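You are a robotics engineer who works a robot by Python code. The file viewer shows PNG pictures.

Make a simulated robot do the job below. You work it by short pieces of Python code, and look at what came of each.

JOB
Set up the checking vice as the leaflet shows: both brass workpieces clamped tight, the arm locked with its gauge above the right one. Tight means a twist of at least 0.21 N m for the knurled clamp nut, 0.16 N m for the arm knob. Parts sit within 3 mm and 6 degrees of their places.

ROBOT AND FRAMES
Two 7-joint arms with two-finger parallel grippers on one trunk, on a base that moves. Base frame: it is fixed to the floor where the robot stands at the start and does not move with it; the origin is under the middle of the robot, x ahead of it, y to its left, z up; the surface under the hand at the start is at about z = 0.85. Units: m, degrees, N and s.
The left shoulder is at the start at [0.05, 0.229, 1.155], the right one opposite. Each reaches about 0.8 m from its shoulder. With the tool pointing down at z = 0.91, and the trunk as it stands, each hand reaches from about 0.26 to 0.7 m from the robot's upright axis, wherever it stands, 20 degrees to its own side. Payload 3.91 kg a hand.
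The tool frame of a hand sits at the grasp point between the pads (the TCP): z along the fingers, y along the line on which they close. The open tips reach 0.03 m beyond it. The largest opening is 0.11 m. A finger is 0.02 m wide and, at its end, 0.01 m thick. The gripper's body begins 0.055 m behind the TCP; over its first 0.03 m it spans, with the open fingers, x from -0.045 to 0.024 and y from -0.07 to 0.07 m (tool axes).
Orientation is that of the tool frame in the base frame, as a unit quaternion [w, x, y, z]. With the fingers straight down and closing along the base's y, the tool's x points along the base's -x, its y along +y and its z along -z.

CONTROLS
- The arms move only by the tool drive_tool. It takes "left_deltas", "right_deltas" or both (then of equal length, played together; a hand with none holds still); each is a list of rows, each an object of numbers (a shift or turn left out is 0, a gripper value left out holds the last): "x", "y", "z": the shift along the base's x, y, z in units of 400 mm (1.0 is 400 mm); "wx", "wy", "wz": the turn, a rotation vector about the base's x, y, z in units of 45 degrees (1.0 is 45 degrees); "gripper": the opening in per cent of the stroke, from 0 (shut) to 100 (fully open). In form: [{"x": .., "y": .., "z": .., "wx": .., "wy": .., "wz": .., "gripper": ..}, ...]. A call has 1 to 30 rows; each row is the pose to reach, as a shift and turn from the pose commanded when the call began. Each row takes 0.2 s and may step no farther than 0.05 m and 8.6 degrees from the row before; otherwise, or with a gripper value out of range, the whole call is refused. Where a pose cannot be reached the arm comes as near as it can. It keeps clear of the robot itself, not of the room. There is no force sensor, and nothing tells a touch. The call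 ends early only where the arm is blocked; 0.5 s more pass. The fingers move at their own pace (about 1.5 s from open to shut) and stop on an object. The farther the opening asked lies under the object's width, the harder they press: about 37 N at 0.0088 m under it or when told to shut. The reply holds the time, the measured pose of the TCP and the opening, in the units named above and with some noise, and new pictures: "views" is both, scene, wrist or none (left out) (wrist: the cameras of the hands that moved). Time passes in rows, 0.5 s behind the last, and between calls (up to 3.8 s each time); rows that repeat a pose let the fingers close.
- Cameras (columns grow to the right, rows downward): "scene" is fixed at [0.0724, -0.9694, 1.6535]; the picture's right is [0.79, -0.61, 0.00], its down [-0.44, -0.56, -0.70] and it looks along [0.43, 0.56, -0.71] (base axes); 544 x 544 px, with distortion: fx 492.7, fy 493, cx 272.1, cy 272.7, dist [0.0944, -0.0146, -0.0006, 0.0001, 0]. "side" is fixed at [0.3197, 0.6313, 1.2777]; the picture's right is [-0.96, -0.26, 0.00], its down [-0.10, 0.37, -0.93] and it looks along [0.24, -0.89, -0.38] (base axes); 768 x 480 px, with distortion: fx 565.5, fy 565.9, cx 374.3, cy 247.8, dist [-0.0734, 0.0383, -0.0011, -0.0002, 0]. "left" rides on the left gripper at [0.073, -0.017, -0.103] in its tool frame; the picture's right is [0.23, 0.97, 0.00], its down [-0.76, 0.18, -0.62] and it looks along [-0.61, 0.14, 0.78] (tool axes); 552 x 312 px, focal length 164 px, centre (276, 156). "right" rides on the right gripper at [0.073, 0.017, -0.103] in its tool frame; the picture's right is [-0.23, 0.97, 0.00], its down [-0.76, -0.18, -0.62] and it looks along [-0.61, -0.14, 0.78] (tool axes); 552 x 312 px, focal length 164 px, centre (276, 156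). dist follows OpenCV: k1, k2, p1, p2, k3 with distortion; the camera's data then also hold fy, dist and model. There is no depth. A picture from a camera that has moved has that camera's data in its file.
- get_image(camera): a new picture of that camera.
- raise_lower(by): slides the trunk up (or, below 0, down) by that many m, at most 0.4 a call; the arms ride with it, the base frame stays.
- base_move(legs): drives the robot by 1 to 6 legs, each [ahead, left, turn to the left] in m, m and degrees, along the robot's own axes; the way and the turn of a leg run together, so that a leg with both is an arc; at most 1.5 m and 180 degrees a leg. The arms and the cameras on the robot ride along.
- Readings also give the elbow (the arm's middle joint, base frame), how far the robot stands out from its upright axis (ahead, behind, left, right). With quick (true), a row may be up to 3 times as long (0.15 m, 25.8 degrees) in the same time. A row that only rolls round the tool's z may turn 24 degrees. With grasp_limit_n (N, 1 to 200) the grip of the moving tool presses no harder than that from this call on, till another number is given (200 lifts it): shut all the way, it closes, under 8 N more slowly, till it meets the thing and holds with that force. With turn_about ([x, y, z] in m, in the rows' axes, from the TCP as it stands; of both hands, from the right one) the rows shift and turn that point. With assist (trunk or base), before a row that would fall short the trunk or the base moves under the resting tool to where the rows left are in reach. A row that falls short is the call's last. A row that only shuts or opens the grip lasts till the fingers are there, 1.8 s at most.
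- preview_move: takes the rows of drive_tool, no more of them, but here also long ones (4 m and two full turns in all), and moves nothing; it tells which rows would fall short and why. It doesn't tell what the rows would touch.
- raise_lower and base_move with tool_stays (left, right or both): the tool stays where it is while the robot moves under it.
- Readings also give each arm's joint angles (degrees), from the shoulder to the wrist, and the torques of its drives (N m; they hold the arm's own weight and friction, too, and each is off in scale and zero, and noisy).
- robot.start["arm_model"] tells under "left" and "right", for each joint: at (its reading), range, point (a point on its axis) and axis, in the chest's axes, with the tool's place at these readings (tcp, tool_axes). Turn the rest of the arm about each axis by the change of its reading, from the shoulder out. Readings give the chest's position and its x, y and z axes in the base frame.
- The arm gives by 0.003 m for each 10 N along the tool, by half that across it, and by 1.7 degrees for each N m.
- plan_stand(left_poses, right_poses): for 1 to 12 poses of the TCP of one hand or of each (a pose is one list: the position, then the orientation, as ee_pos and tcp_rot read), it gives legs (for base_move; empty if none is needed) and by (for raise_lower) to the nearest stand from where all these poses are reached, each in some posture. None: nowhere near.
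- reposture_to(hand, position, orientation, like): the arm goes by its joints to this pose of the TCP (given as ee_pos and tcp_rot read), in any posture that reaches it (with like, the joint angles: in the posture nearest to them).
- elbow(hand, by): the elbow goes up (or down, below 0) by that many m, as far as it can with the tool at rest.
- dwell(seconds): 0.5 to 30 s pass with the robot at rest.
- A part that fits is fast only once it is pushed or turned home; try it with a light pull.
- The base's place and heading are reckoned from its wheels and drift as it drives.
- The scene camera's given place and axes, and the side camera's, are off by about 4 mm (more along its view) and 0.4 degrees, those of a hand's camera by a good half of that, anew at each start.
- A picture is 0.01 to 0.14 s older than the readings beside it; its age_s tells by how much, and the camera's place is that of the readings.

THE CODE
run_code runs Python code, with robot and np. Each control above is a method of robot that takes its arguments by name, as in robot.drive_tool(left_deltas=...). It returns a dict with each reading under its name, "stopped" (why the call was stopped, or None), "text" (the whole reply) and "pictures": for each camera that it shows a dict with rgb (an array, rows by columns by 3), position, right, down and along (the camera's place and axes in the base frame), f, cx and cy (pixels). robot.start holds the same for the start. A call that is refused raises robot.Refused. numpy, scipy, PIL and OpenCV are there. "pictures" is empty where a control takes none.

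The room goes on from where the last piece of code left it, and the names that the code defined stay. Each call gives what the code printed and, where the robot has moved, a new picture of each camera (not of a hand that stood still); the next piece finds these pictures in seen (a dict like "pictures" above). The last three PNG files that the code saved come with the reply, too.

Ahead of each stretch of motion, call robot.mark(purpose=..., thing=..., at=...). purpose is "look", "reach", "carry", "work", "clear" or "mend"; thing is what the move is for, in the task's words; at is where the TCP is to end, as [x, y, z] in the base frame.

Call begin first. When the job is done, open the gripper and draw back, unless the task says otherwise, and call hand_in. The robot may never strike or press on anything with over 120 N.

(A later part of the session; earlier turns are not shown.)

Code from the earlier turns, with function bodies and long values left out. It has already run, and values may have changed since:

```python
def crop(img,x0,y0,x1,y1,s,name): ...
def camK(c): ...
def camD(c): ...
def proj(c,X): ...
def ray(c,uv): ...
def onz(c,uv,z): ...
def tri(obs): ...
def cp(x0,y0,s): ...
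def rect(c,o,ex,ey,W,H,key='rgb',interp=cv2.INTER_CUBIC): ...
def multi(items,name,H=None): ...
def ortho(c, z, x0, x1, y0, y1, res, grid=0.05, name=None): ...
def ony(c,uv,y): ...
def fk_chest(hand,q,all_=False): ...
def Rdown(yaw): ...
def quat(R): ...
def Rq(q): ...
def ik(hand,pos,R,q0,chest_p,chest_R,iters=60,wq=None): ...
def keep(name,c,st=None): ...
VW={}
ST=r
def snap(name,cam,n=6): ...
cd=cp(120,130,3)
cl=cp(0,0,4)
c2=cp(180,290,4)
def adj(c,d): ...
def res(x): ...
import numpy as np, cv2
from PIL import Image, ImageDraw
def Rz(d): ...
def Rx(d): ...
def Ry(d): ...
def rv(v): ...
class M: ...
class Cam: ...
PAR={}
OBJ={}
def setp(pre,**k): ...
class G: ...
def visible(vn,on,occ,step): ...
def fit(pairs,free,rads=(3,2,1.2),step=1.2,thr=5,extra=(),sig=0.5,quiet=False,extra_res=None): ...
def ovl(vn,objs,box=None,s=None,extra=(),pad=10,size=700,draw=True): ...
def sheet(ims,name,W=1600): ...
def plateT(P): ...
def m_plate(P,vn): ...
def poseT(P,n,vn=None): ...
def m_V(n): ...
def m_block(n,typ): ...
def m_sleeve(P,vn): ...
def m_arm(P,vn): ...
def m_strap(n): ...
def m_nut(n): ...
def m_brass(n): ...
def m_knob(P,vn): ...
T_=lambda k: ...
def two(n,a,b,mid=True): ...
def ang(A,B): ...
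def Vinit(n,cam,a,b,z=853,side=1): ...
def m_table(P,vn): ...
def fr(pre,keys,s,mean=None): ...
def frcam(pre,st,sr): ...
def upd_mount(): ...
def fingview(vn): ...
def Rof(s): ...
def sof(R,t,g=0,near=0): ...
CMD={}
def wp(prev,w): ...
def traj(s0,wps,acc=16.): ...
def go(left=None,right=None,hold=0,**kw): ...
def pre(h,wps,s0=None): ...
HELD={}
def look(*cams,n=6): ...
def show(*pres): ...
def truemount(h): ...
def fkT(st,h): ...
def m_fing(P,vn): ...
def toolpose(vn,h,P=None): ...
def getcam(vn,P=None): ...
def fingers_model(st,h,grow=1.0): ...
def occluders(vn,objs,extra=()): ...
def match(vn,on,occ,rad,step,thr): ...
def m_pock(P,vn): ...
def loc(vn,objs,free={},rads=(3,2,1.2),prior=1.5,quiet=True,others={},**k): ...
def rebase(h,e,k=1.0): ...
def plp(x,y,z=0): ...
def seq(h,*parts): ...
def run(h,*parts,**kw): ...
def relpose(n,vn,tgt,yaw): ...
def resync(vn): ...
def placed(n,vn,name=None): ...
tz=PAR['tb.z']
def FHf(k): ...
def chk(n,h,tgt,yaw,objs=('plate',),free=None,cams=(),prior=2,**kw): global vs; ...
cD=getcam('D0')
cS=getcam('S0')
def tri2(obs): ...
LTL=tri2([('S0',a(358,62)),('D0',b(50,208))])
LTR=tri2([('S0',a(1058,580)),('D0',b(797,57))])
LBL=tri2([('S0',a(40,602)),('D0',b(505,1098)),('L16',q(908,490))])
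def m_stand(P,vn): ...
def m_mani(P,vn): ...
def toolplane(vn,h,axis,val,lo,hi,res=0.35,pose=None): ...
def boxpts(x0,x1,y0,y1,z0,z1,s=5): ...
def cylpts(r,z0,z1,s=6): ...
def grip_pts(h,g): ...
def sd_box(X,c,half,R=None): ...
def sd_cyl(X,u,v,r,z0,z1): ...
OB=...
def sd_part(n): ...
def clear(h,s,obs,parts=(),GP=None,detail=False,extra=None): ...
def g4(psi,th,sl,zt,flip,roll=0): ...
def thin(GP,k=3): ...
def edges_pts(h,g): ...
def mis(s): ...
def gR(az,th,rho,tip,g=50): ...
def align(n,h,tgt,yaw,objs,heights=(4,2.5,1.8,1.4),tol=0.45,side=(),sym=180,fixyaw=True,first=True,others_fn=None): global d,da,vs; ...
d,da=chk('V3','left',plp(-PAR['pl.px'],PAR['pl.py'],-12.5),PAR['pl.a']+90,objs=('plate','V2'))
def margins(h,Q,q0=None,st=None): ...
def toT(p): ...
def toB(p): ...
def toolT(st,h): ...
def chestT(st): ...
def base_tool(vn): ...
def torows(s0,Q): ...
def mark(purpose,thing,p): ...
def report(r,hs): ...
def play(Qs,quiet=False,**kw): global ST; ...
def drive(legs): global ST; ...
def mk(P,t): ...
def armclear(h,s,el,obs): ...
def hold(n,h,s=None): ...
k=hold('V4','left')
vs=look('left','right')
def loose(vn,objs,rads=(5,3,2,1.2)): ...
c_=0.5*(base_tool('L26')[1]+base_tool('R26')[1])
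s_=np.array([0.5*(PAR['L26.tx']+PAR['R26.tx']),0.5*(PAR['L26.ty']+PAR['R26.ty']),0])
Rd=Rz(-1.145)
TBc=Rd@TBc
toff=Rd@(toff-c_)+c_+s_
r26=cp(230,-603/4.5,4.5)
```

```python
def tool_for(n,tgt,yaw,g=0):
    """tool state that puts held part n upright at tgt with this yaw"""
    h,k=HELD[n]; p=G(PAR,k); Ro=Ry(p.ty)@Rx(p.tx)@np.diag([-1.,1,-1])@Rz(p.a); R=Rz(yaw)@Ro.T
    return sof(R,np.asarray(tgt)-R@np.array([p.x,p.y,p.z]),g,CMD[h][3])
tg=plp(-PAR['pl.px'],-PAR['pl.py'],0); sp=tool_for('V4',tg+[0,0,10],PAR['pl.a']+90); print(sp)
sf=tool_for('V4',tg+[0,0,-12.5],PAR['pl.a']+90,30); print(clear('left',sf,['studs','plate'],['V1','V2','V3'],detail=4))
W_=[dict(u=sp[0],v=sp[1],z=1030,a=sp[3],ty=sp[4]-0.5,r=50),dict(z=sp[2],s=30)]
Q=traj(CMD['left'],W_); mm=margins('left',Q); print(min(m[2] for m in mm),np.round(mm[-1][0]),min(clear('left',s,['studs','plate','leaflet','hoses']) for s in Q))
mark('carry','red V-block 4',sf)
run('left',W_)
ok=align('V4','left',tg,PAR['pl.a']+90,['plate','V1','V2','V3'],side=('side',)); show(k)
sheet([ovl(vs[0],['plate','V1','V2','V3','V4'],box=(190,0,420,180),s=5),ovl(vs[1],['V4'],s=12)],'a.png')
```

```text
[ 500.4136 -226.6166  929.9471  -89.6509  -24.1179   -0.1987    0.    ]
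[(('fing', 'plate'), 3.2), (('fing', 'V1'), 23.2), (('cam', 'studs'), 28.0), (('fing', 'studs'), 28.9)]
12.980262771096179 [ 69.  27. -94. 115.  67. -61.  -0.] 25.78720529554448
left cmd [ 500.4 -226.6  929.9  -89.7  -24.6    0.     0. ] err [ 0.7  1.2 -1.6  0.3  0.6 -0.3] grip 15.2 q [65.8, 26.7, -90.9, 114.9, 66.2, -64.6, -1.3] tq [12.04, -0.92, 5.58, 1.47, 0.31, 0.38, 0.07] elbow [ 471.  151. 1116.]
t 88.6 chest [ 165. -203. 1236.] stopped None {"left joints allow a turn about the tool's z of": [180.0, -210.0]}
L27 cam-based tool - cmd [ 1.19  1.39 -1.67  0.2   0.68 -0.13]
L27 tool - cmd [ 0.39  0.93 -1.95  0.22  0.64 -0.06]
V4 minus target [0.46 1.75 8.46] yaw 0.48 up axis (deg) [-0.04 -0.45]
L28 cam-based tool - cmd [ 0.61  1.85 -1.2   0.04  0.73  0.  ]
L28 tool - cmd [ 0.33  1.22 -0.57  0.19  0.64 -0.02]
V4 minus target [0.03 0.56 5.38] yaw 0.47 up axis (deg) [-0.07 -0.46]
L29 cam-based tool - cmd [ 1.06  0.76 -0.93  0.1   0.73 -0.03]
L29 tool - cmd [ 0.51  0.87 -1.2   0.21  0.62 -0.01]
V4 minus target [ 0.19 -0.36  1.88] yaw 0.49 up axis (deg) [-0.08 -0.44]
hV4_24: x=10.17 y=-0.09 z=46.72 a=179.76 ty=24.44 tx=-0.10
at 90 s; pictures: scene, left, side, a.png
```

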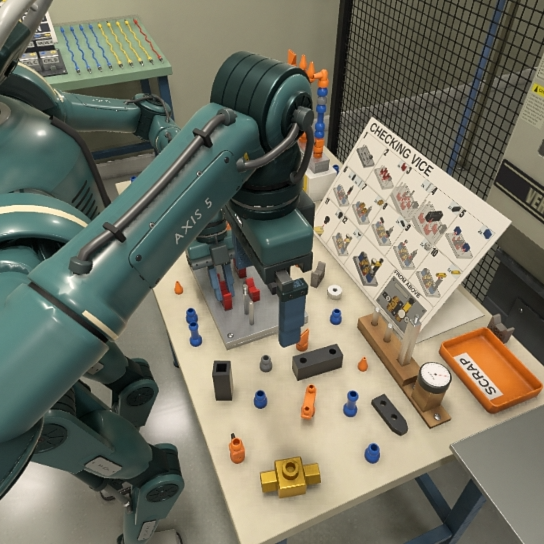

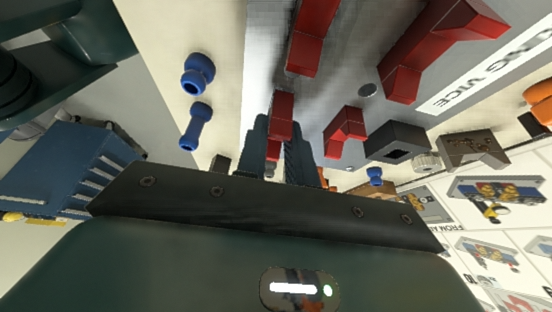

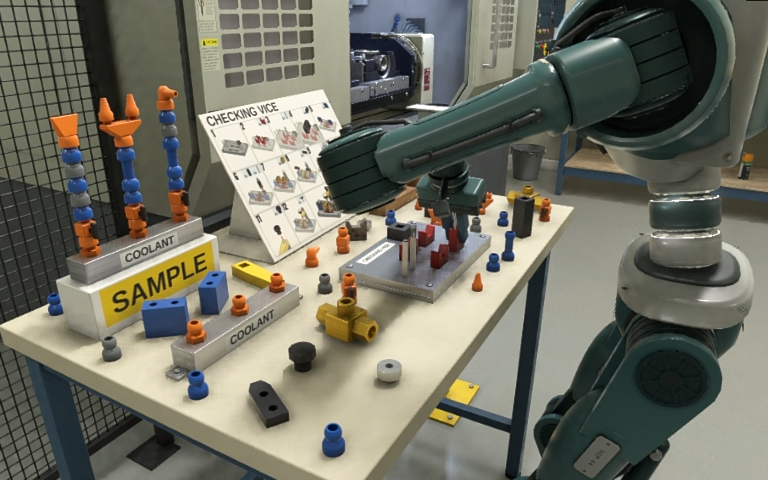

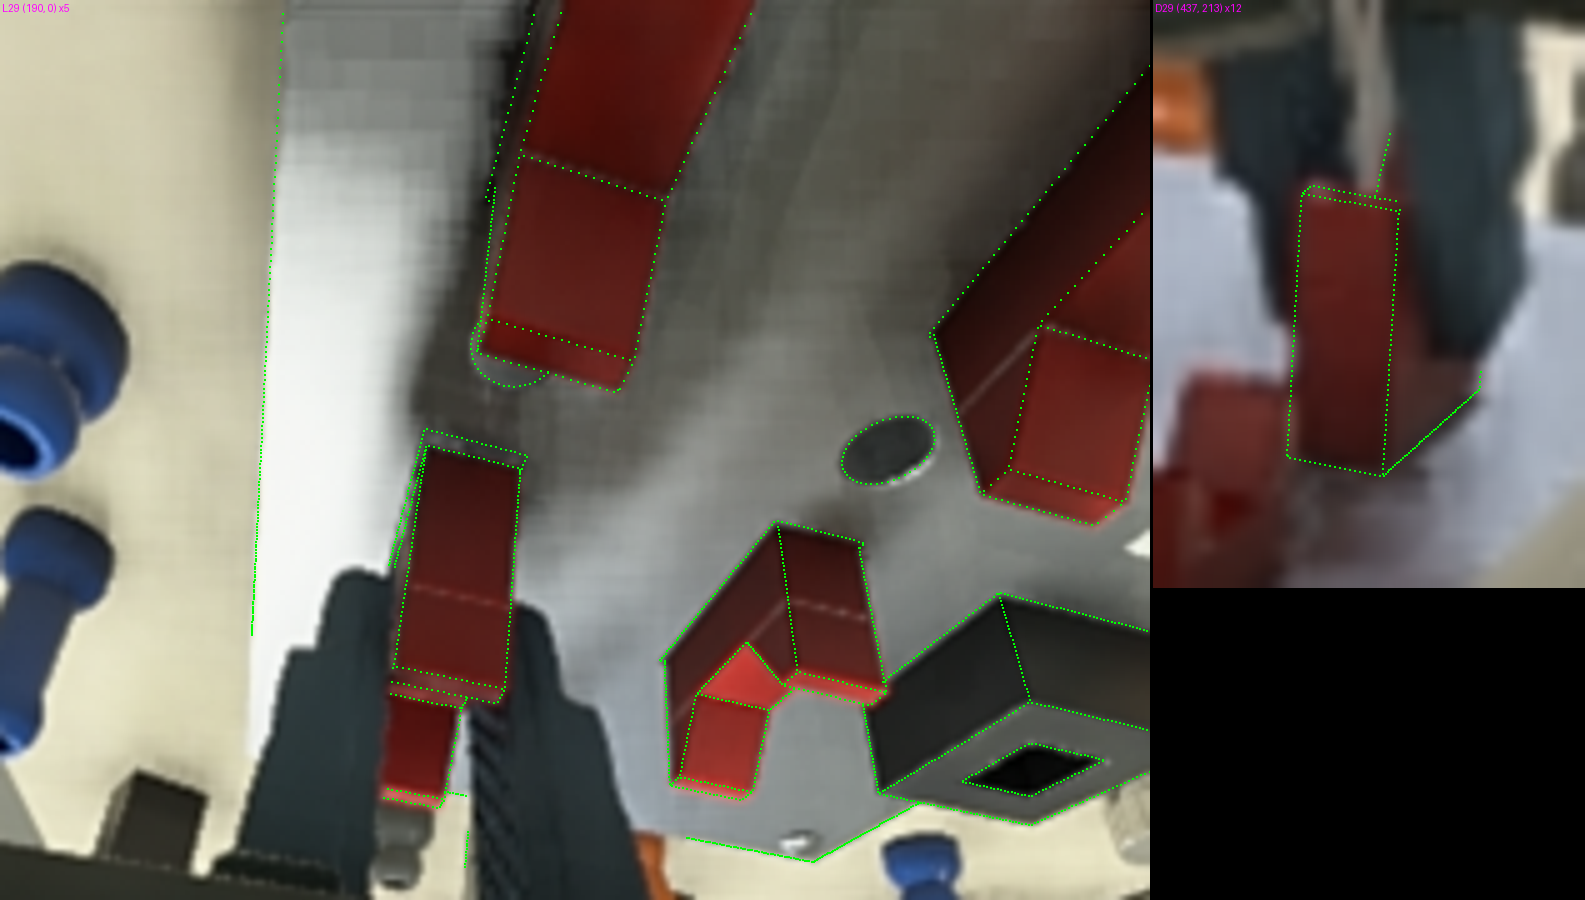

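```python
mark('work','red V-block 4 into its pocket',CMD['left'][:3]-[0,0,14.4])
run('left',[dict(dz=-d[2]-2,da=-0.3,s=5,vc=5),dict(dz=-10.5-2.5,s=7)])
d,da=chk('V4','left',tg+[0,0,-12.5],PAR['pl.a']+90,objs=('plate','V1','V2','V3'))
def m_pin(n):
    def f(P,vn):
        p=G(P,'PIN'); m=M()   # origin at the top centre
        m.cylinder(0,0,p.r,-p.L+p.c,-p.c,top=False,bot=False); m.circle((0,0,0),p.r-p.c); m.circle((0,0,-p.L+p.c),p.r); return m.at(*poseT(P,n,vn))
    return f
def m_col(P,vn):
    p=G(P,'COL'); m=M()   # origin at the shoulder on top of the square
    m.box(0,0,p.w,p.w,-p.L,0); m.cylinder(0,0,p.r,0,p.h,top=False,bot=False); return m.at(*poseT(P,'col',vn))
def m_gauge(P,vn):
    p=G(P,'GA'); m=M()   # origin at the underside of the head
    m.cylinder(0,0,p.R,0,p.H); m.cylinder(0,0,p.r,-p.L,0,top=False); return m.at(*poseT(P,'ga',vn))
def m_rack(P,vn):
    p=G(P,'RK'); m=M(); m.box(0,(p.y0+p.y1)/2,p.w,p.y0-p.y1,0,p.H); m.box(0,p.gy,p.gw,p.gw,p.b,p.gH,bottom=False); m.box(0,(p.y1+p.y2)/2,p.w,p.y1-p.y2,0,p.b,edges=False)
    return m.at(Rz(p.a),[p.u,p.v,P.get('tb.z')])
OBJ.update(p1=m_pin('p1'),p2=m_pin('p2'),col=m_col,ga=m_gauge,rack=m_rack)
setp('PIN',r=5.7,L=62,c=1); setp('p1',u=754.6,v=-414,z=72.5); setp('p2',u=754.3,v=-459,z=72.5); setp('COL',w=16,L=135,r=4,h=14); setp('col',u=754,v=-515,z=145,a=0)
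setp('GA',R=23,H=18,r=4,L=50); setp('ga',u=753.7,v=-588.8,z=71.5); setp('RK',u=754,v=-500,a=0,w=42,y0=113,y1=-45,y2=-135,H=29,gy=-89,gw=32,gH=71,b=5)
RKO=['p1','p2','col','ga','rack']
fit({'S0':RKO,'D0':RKO,'L1':RKO,'R26':RKO},{**fr('RK','u w y0 y1 H gw gy',3),'RK.a':.5,**fr('p1','u v z',1),**fr('p2','u v z',1),'PIN.r':1,**fr('col','u v z a',2),**fr('COL','w r',1),**fr('ga','u v z',2),**fr('GA','R H',2)},rads=(3,2,1.2))
sheet([ovl('S0',RKO,s=7),ovl('D0',RKO,s=9)],'a.png')
```

```text
left cmd [ 500.  -228.7  905.7  -90.   -24.6    0.     0. ] err [ 0.8  1.5  1.1 -0.1  0.4 -0.1] grip 15.2 q [63.6, 26.2, -92.3, 112.8, 64.1, -62.4, -2.9] tq [9.86, 0.54, 4.28, 0.55, 0.37, 0.11, -0.04] elbow [ 470.  151. 1106.]
t 90.6 chest [ 164. -201. 1236.] stopped None {"left joints allow a turn about the tool's z of": [220.0, -210.0]}
L30 cam-based tool - cmd [ 0.89  1.71  1.2  -0.22  0.42  0.01]
L30 tool - cmd [-0.03  0.43  0.95 -0.14  0.39  0.06]
V4 minus target [-0.41 -0.96 -0.52] yaw -0.23 up axis (deg) [-0.15 -0.38]
S0/p1 n78 e0.38 S0/p2 n80 e0.30 S0/col n275 e0.30 S0/ga n189 e0.27 S0/rack n571 e0.09 D0/p1 n88 e0.19 D0/p2 n89 e0.36 D0/col n318 e0.22 D0/ga n181 e0.35 D0/rack n565 e0.14 L1/p1 n5 e0.23 L1/p2 n86 e0.47 L1/col n284 e0.30 L1/ga n199 e0.41 L1/rack n557 e0.17 R26/p1 n80 e0.49 R26/p2 n83 e0.27 R26/col n267 e0.34 R26/ga n201 e0.35 R26/rack n482 e0.20
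RK: u=755.08(0.11) w=43.58(0.24) y0=111.03(0.25) y1=-48.66(0.25) H=28.89(0.17) gw=35.57(0.23) gy=-88.60(0.20) a=-0.21(0.08) 
p1: u=755.27(0.28) v=-414.11(0.37) z=72.03(0.49) 
p2: u=755.19(0.30) v=-458.67(0.31) z=71.90(0.42) 
PIN: r=5.99(0.16) 
col: u=754.82(0.12) v=-513.90(0.16) z=144.78(0.45) a=-0.29(0.90) 
COL: w=16.09(0.16) r=3.00(0.45) 
ga: u=754.41(0.18) v=-588.74(0.14) z=69.86(0.37) 
GA: R=23.27(0.11) H=20.60(0.39)
at 91 s; pictures: scene, left, side, a.png
```

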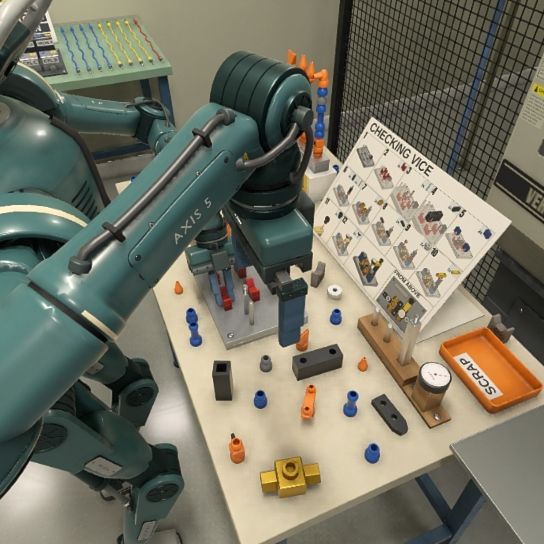

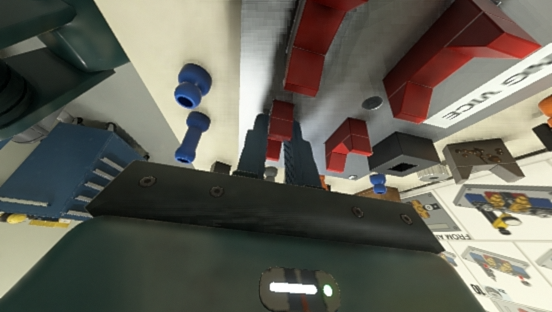

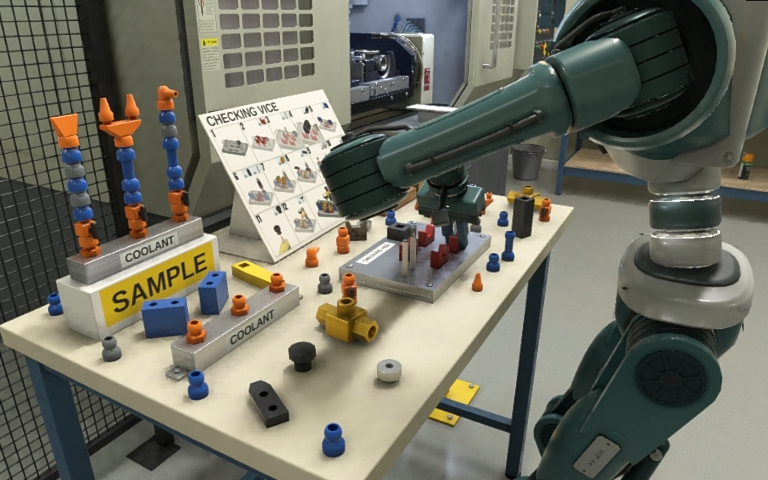

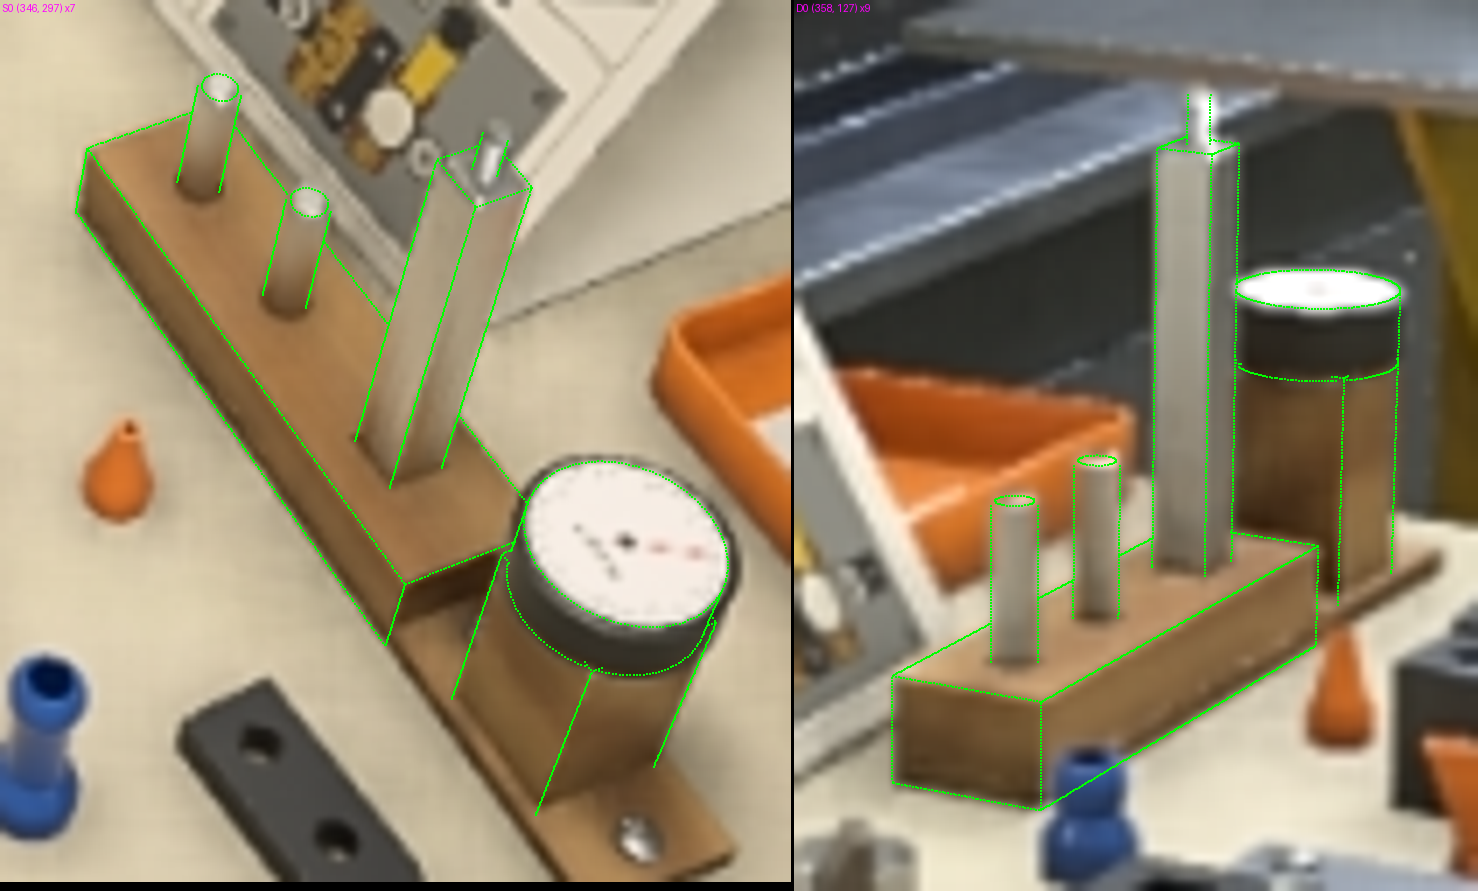

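```python
placed('V4',vs[0]); resync(vs[0]); CMD['left'][2]-=1
OB['rack']=lambda X:np.min([sd_box(X,np.array([755,-469,tz]),np.array([22,80,29])),sd_box(X,np.array([754.5,-588.7,tz]),np.array([18,18,70])),sd_box(X,np.array([754.5,-590,tz]),np.array([22,46,5]))],0)
sgp=np.array([755.2,-414.1,932,90,0,0,26.]); print(clear('right',sgp,['rack','leaflet'],['col','p2','ga'],detail=4))
WR=[dict(u=755.2,v=-414.1,z=1060,a=90,g=26,r=60),dict(z=975,s=30)]
WL=[dict(z=1020,r=60),dict(u=700,v=90,z=1030,a=-61.5,ty=0,g=42)]
Q=pre('right',WR); print(min(clear('right',s,['rack','leaflet'],['col']) for s in Q))
mark('clear','red V-block 4',[500,-228,1020])
run('left',dict(g=30,dz=1.5),WL)
mark('reach','dowel pin 1',sgp)
run('right',WR)
vs=look('right','left','side','scene')
```

```text
V4p: u=499.90 v=-238.09 z=9.75 a=89.59
[(('cam', 'col'), 15.2), (('fing', 'rack'), 23.0), (('fing', 'p2'), 29.1), (('stalk', 'col'), 34.0)]
16 rows: right hand would fall short: row 12, 13, 14, 15, 16 (row 12: joint 1, 2 at its end (1 is at the shoulder); short by 0.006 m and 1.0 degrees; another posture of the arm reaches the last pose; with assist the robot looks for a place from which the rows are in reach)
56.04154562633366
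left cmd [ 700.    90.  1030.   -61.5    0.     0.    42. ] err [-1.9  1.8  0.3  0.1  0.4 -0. ] grip 41.3 q [84.6, 46.7, -84.4, 80.9, 86.0, -91.3, -27.7] tq [14.37, 1.06, 5.67, -0.35, 0.27, 0.1, 0.04] elbow [ 438.  241. 1220.]
t 94.0 chest [ 164. -201. 1236.] stopped None {"left joints allow a turn about the tool's z of": [140.0, -200.0]}
right cmd [ 755.2 -414.1  975.    90.     0.     0.    26. ] err [-33.7 -17.4 110.   -9.7  -0.1   0.2] grip 33.9 q [-66.6, 146.9, 57.5, 75.5, 114.3, -77.6, -45.8] tq [15.81, 1.69, 5.4, -2.34, -0.1, 0.07, 0.0] elbow [ 470. -586. 1332.]
t 96.9 chest [ 164. -201. 1236.] stopped None {'right hand out of reach, approached as far as the arm can': 'row 12 (row 12: joint 1, 2 at its end (1 is at the shoulder); short by 0.007 m and 1.0 degrees)', "right joints allow a turn about the tool's z of": [210.0, -120.0]}
Traceback (most recent call last):
  File "code60", line 11, in <module>
    run('right',WR)
    ~~~^^^^^^^^^^^^
  File "code26", line 14, in run
    def run(h,*parts,**kw): return play({h:seq(h,*parts)},**kw)
                                   ~~~~^^^^^^^^^^^^^^^^^^^^^^^^
  File "code47", line 36, in play
    raise RuntimeError('move ended early: %s %s'%(r['stopped'],[r[k] for k in short]))
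RuntimeError: move ended early: None ['row 12 (row 12: joint 1, 2 at its end (1 is at the shoulder); short by 0.007 m and 1.0 degrees)']
at 97 s; pictures: scene, right, left, side
```

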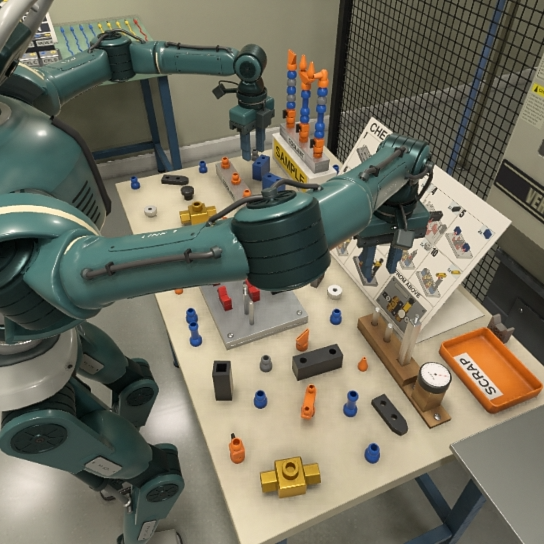

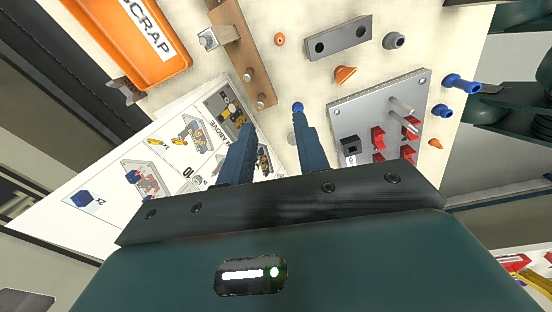

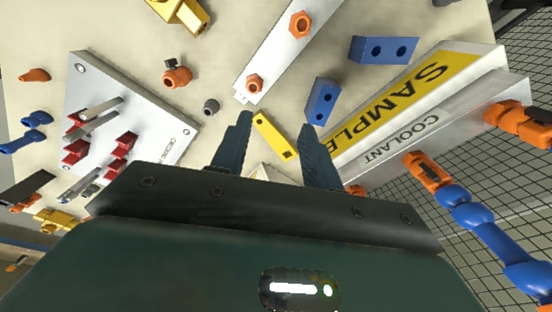

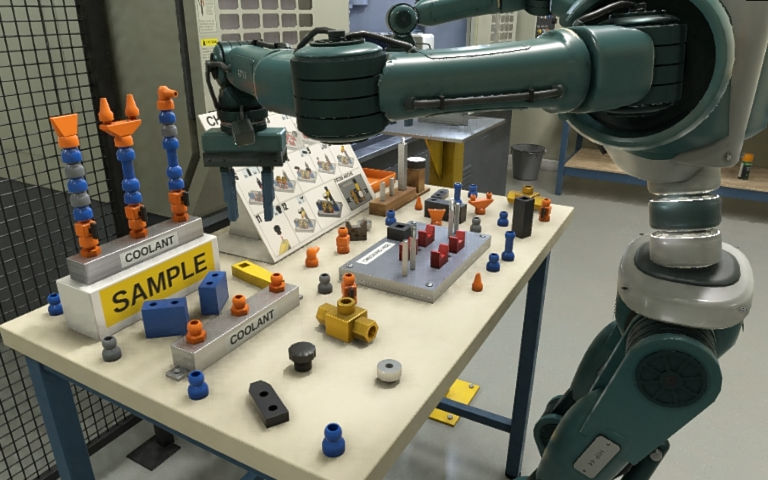

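```python
vs=look('right','left',n=10); e=loc(vs[0],['plate','fen','rack','V1','V4'],{},quiet=False); resync(vs[0]); e=loc(vs[1],['plate','b1','b2','arm','stand','mani'],{}); resync(vs[1])
def rect2(vn,o,ex_,ey_,W,H):
    u,v=np.meshgrid((np.arange(W)+.5)/W,(np.arange(H)+.5)/H); m=getcam(vn).proj(o+u[...,None]*ex_+v[...,None]*ey_).astype(np.float32)
    return Image.fromarray(cv2.remap(VW[vn]['rgb'],m[...,0],m[...,1],cv2.INTER_LANCZOS4))
rect2(vs[0],LTL+0.5*(LTR-LTL)+0.1*(LBL-LTL),0.5*(LTR-LTL),0.9*(LBL-LTL),1000,1290).save('a.png')
rect2('L5',LTL+0.15*(LTR-LTL)+0.6*(LBL-LTL),0.6*(LTR-LTL),0.4*(LBL-LTL),1400,670).save('b.png')
cR=np.array(ST['chest axes']).T; cpos=np.array(ST['chest position'])
for s in ([470,-620,1190,60,0,0,26],[560,-540,1150,75,0,0,26],[755,-414,932,90,0,0,26]):
    s=np.array(s,float)
    for q0 in ([-30,125,30,110,120,-100,-30],[85,70,-88,100,90,-90,-40]):
        q,e_,er,mg=ik('right',toB(s[:3]),TBc.T@Rof(s),q0,cpos,cR); print(s[:3],np.round(q),round(e_,4),round(mg),np.round(toT(cR@fk_chest('right',q,True)[2][3]+cpos)))
```

```text
R31 cam-based tool - cmd [ 0.19 -0.88  0.09 -0.09  0.23  0.08]
L31 cam-based tool - cmd [-1.81  1.63 -0.51  0.05  0.28  0.15]
R31/plate n1036 e0.23 R31/fen n400 e0.52 R31/rack n444 e0.22 R31/V1 n167 e0.28 R31/V4 n130 e0.35
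R31: tx=-0.45(0.24) ty=-1.26(0.23) tz=-0.32(0.20) rx=0.00(0.06) ry=-0.07(0.06) rz=0.09(0.02) 
R31 tool - cmd [-0.26 -2.15 -0.23  0.    0.22  0.01]
L31 tool - cmd [-0.48  0.69 -0.36 -0.01  0.31  0.11]
[ 470. -620. 1190.] [ -13.   89.   43.  118.  104. -115.  -29.] 0.0073 0 [ 233. -740. 1239.]
[ 470. -620. 1190.] [  92.   91.  -62.  118.  105. -115.  -29.] 0.0023 0 [ 230. -740. 1245.]
[ 560. -540. 1150.] [-25. 120.  29. 112. 116. -81. -41.] 0.0 27 [ 303. -692. 1378.]
[ 560. -540. 1150.] [ 117.   72. -102.  112.  103. -100.  -34.] 0.0 15 [ 323. -717. 1285.]
[ 755. -414.  932.] [-66. 147.  40.  67. 124. -55. -61.] 0.1456 0 [ 467. -586. 1330.]
[ 755. -414.  932.] [ 78.  28. -89.  59.  83. -80. -58.] 0.0 35 [ 494. -554. 1175.]
at 97 s; pictures: a.png, b.png
```

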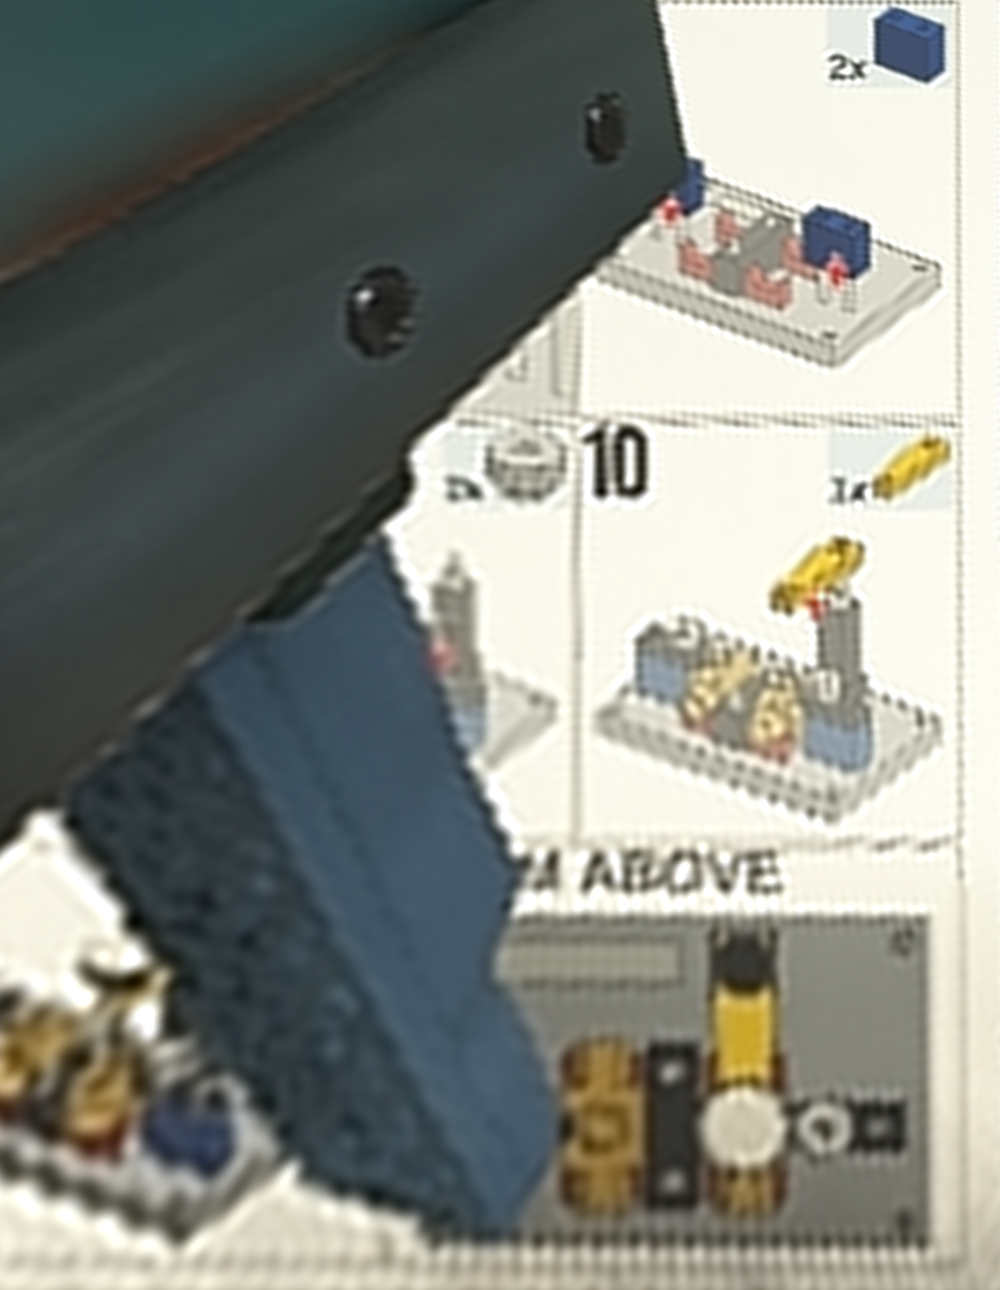

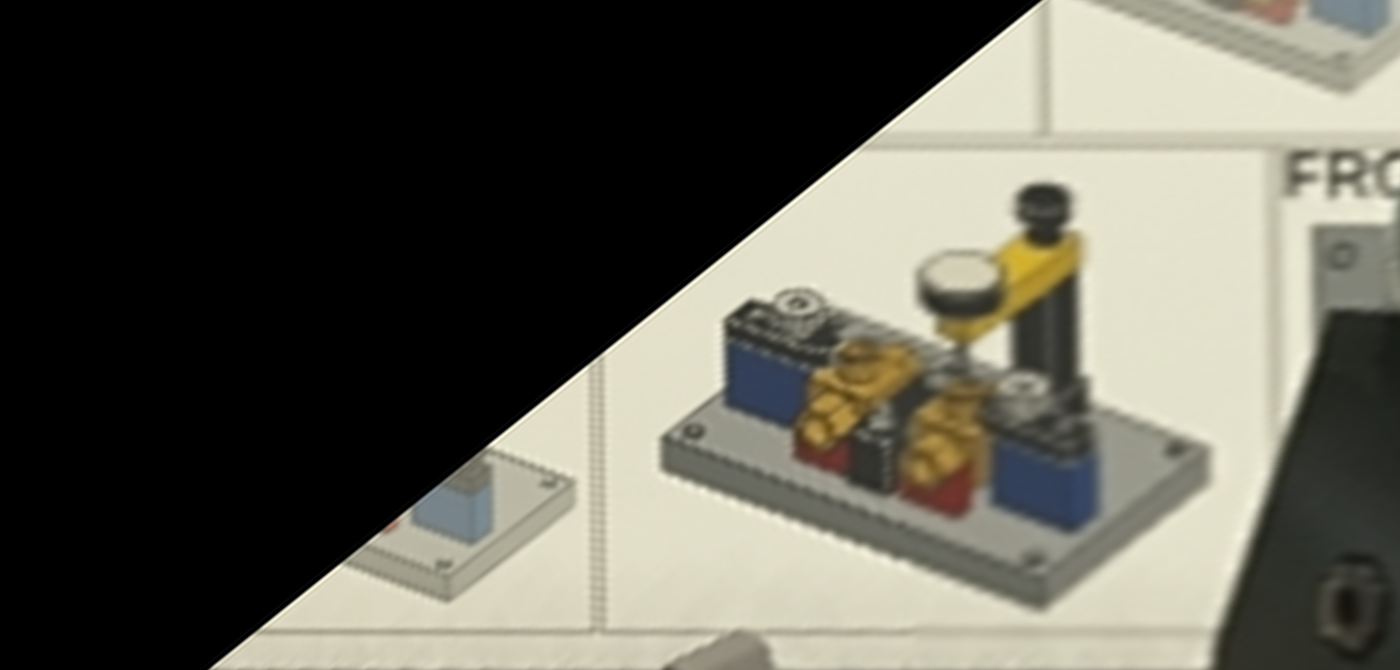

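```python
def simj(h,qa,qb,n=15):
    out=[]
    for t in np.linspace(0,1,n):
        q=np.array(qa)*(1-t)+np.array(qb)*t; p,R,pts,axs=fk_chest(h,q,True); out.append((toT(cR@p+cpos),toT(cR@pts[3]+cpos),np.degrees(np.arccos(-(cR@R)[2,2]))))
    A,B=out[0][0],out[-1][0]; P=np.array([o[0] for o in out]); t=np.clip((P-A)@(B-A)/((B-A)@(B-A)+1e-9),0,1); dev=np.linalg.norm(P-(A+t[:,None]*(B-A)),axis=1).max()
    return round(dev),np.round(P.min(0)),np.round(P.max(0)),round(max(o[2] for o in out))
qn=ST['right_joint angles']
def ikT(h,s,q0): return ik(h,toB(s[:3]),TBc.T@Rof(np.array(s,float)),q0,cpos,cR)[0]
for s in ([470,-620,1150,70,0,0],[520,-580,1130,80,0,0],[600,-500,1100,85,0,0]):
    qb=ikT('right',s,[85,70,-88,100,90,-90,-40]); print('direct',s,np.round(qb),simj('right',qn,qb))
for s1 in ([520,-600,1150,70,0,0],[580,-550,1130,75,0,0]):
    qa=ikT('right',s1,[-30,125,30,110,120,-100,-30])
    for s in ([520,-600,1150,70,0,0],[600,-500,1120,85,0,0],[680,-450,1100,90,0,0]):
        qb=ikT('right',s,[85,70,-88,100,90,-90,-40]); print(s1[:3],np.round(qa),s[:3],np.round(qb),simj('right',qa,qb))
```

```text
code62:5: RuntimeWarning: invalid value encountered in arccos
  q=np.array(qa)*(1-t)+np.array(qb)*t; p,R,pts,axs=fk_chest(h,q,True); out.append((toT(cR@p+cpos),toT(cR@pts[3]+cpos),np.degrees(np.arccos(-(cR@R)[2,2]))))
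direct [470, -620, 1150, 70, 0, 0] [  71.   95.  -51.  121.  102. -106.  -41.] (148, array([ 467., -714., 1086.]), array([ 720., -432., 1233.]), 16)
direct [520, -580, 1130, 80, 0, 0] [ 106.   83.  -91.  118.   99. -103.  -44.] (193, array([ 480., -759., 1086.]), array([ 720., -432., 1230.]), 17)
direct [600, -500, 1100, 85, 0, 0] [ 106.   63. -100.  107.   98.  -92.  -41.] (285, array([ 523., -772., 1054.]), array([ 720., -432., 1199.]), 15)
Traceback (most recent call last):
  File "code62", line 15, in <module>
    qb=ikT('right',s,[85,70,-88,100,90,-90,-40]); print(s1[:3],np.round(qa),s[:3],np.round(qb),simj('right',qa,qb))
                                                                                               ~~~~^^^^^^^^^^^^^^^
  File "code62", line 7, in simj
    return round(dev),np.round(P.min(0)),np.round(P.max(0)),round(max(o[2] for o in out))
                                                            ~~~~~^^^^^^^^^^^^^^^^^^^^^^^^
ValueError: cannot convert float NaN to integer
at 97 s; pictures: none, as the robot has not moved
```

```python
s=np.array([485,-610,1140,75,0,0,26.]); qb=ikT('right',s,[85,88,-70,120,100,-105,-42]); print(np.round(qb))
mark('mend','right arm posture, to reach the dowel pins',s)
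r=robot.reposture_to(hand='right',position=toB(s[:3]).tolist(),orientation=quat(TBc.T@Rof(s)),like=[float(x) for x in qb]); r['_T']=(TBc.copy(),toff.copy()); ST=r
CMD['right']=s.copy(); report(r,['right'])
def okpre(h,wps,s0=None):
    Q=traj(CMD[h] if s0 is None else s0,wps); mm=margins(h,Q); mg=min(m[2] for m in mm); er=max(m[1] for m in mm)
    Q2=Q[np.round(np.linspace(0,len(Q)-1,30)).astype(int)] if len(Q)>30 else Q
    t=robot.preview_move(**{h+'_deltas':torows(CMD[h],Q2)})['text']; print('preview:',t,'| my margin %.0f err %.1f end q'%(mg,er),np.round(mm[-1][0])); return t.startswith('every row')
WR=[dict(u=755.2,v=-414.1,z=1070,a=90,g=26,r=60),dict(z=975,s=30)]
if okpre('right',WR):
    mark('reach','dowel pin 1',sgp); run('right',WR)
    vs=look('right','side','scene')
    e=loc(vs[0],['rack','p1','p2','col','n2','fing'],{},quiet=False)
    sheet([ovl(vs[0],['rack','p1','p2','col','n2','plate'],box=(130,0,480,180),s=4.5)],'a.png')
```

```text
[  78.   92.  -59.  121.  100. -106.  -44.]
right cmd [ 485. -610. 1140.   75.    0.    0.   26.] err [0.1 0.5 1.  0.3 0.1 0.3] grip 33.9 q [65.3, 91.6, -45.8, 120.4, 100.8, -106.5, -44.1] tq [5.7, 4.29, 6.02, -0.9, -0.01, -0.09, -0.06] elbow [ 229. -744. 1242.]
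t 101.9 chest [ 165. -201. 1232.] stopped None 
preview: every row is in reach | my margin 7 err 0.0 end q [ 86.  29. -95.  62.  90. -82. -56.]
right cmd [ 755.2 -414.1  975.    90.     0.     0.    26. ] err [ 0.6 -1.2  0.4  0.2 -0.2  0. ] grip 25.5 q [75.7, 28.3, -75.3, 61.9, 75.4, -90.8, -57.9] tq [15.97, 1.06, 5.68, 1.47, -0.03, 0.02, -0.02] elbow [ 494. -557. 1167.]
t 104.8 chest [ 165. -201. 1232.] stopped None {"right joints allow a turn about the tool's z of": [230.0, -110.0]}
R32 cam-based tool - cmd [ 0.02 -0.76  0.97  0.05  0.02  0.13]
R32/rack n201 e0.21 R32/p1 n77 e0.64 R32/p2 n70 e0.60 R32/col n4 e1.02 R32/fing n130 e0.26
R32: tx=0.53(0.16) ty=-0.23(0.21) tz=-0.85(0.41) rx=0.01(0.09) ry=-0.05(0.09) rz=0.07(0.07) 
R32 tool - cmd [ 0.55 -0.99  0.12  0.12  0.    0.08]
at 105 s; pictures: scene, right, side, a.png
```

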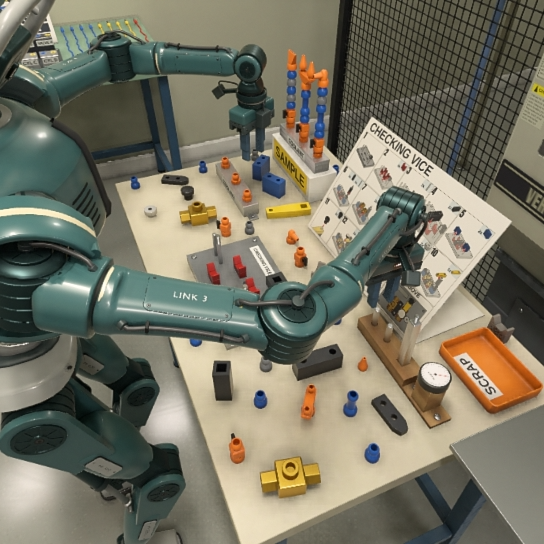

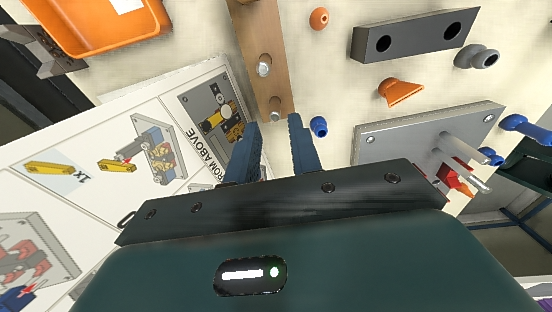

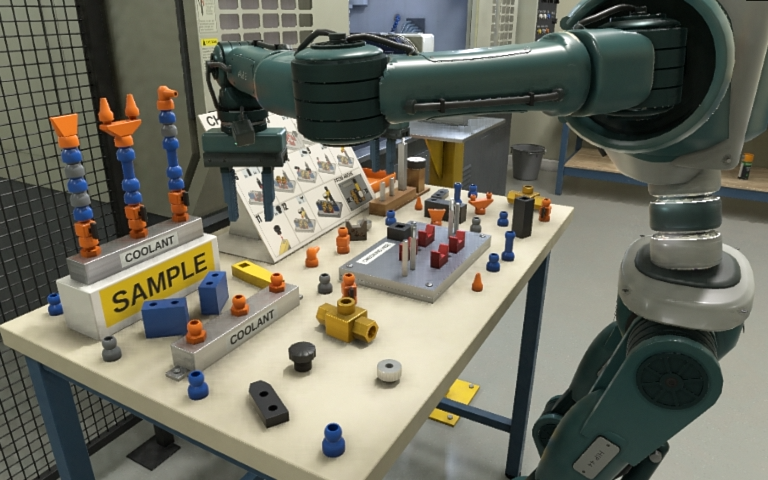

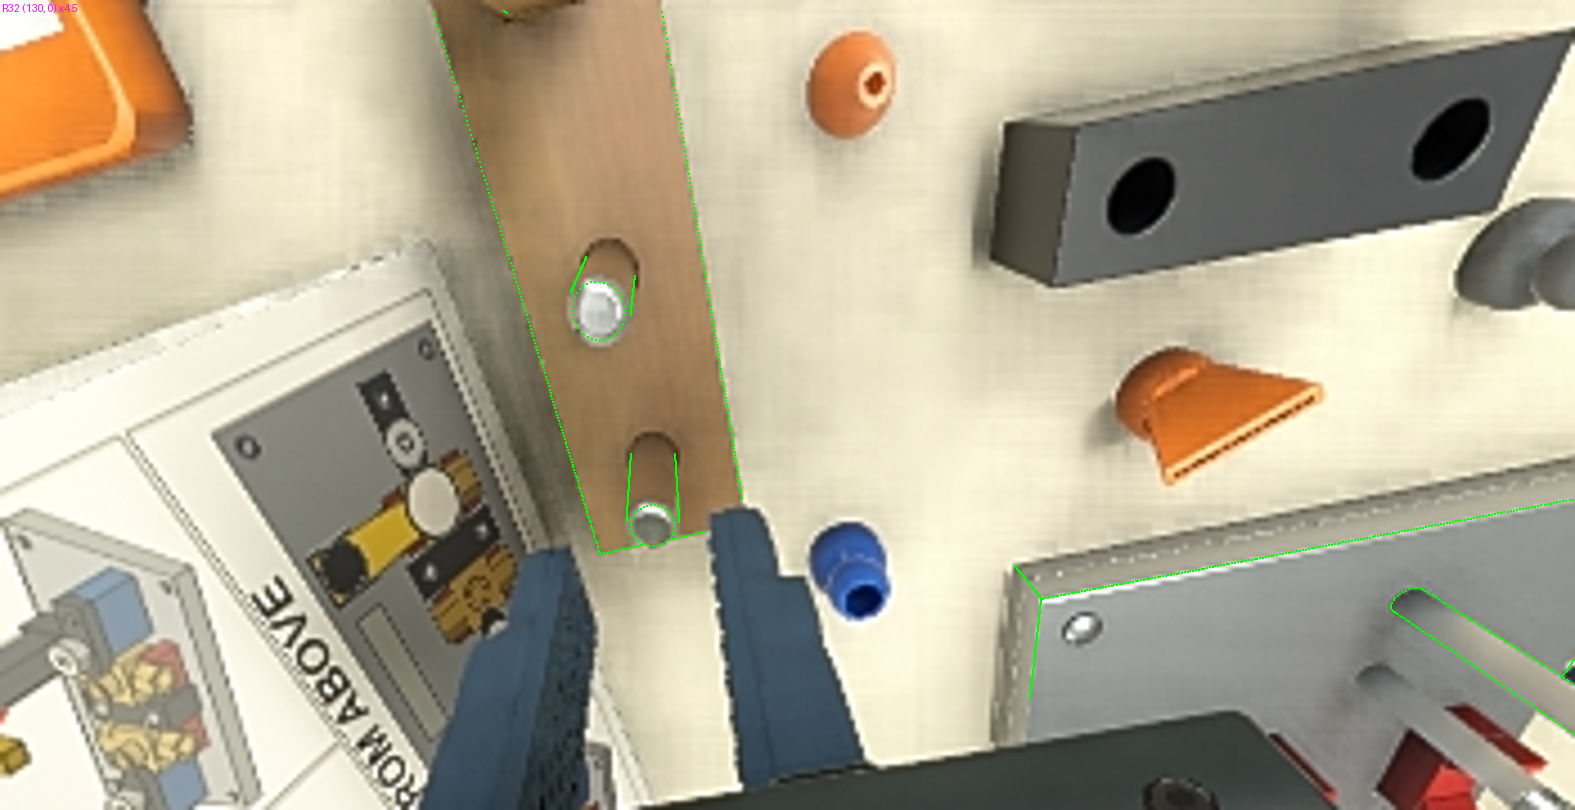

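```python
PAR['PIN.c']=1.8
pr={'R1':['plate','fen','fing'],'R31':['plate','fen','rack','V1','V4','fing'],'R32':['plate','fen','rack','p1','p2','fing'],'R0':['plate','fing','fen'],'S0':['plate','fen','rack','p1','p2'],'D0':['plate','rack','p1','p2']}
fit(pr,{**fr('right','mx my mz',2),**fr('right','rx ry rz',.3),**frcam('R1',1.5,.1),**frcam('R0',3,.2),**frcam('R31',2,.1),**frcam('R32',2,.1),**fr('fen','u v a',1),**fr('FE','L T H d r',.5),**fr('RK','u v w H',1),**fr('p1','u v z',1),**fr('p2','u v z',1),**fr('PIN','r c',.5)},rads=(1.5,1.2,1))
sheet([ovl('R32',['p1','p2','rack'],box=(245,45,305,130),s=12),ovl('R32',['fen'],s=7)],'a.png')
```

```text
R1/plate n1811 e0.19 R1/fen n384 e0.26 R1/fing n134 e0.12 R31/plate n1032 e0.23 R31/fen n410 e0.21 R31/rack n445 e0.14 R31/V1 n167 e0.28 R31/V4 n134 e0.33 R31/fing n123 e0.74 R32/plate n344 e0.42 R32/fen n442 e0.18 R32/rack n200 e0.20 R32/p1 n69 e0.38 R32/p2 n68 e0.59 R32/fing n129 e0.23 R0/plate n1500 e0.25 R0/fing n134 e0.09 R0/fen n399 e0.24 S0/plate n1766 e0.17 S0/fen n426 e0.14 S0/rack n613 e0.12 S0/p1 n72 e0.51 S0/p2 n75 e0.32 D0/plate n1725 e0.23 D0/rack n658 e0.16 D0/p1 n83 e0.20 D0/p2 n81 e0.52
right: mx=70.32(0.17) my=17.83(0.18) mz=-101.36(0.17) rx=0.25(0.07) ry=-0.16(0.06) rz=-0.15(0.05) 
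R1: tx=0.13(0.69) ty=1.11(0.45) tz=0.65(0.78) rx=0.01(0.07) ry=-0.02(0.08) rz=-0.03(0.06) 
R0: tx=1.17(0.82) ty=-0.32(0.88) tz=-0.02(0.86) rx=-0.02(0.12) ry=0.02(0.15) rz=0.13(0.09) 
R31: tx=-0.25(0.26) ty=-0.97(0.28) tz=-0.35(0.29) rx=0.00(0.07) ry=-0.02(0.07) rz=0.06(0.05) 
R32: tx=0.44(0.13) ty=-0.16(0.20) tz=-0.12(0.32) rx=-0.04(0.07) ry=-0.04(0.07) rz=0.08(0.05) 
fen: u=611.27(0.10) v=-446.09(0.08) a=-3.83(0.06) 
FE: L=91.20(0.14) T=29.80(0.07) H=38.93(0.19) d=29.98(0.08) r=6.59(0.05) 
RK: u=755.11(0.09) v=-499.86(0.12) w=43.86(0.11) H=28.94(0.16) 
p1: u=755.17(0.18) v=-413.41(0.28) z=72.71(0.51) 
p2: u=754.95(0.16) v=-458.84(0.21) z=71.61(0.50) 
PIN: r=6.01(0.14) c=1.90(0.17)
at 105 s; pictures: a.png
```

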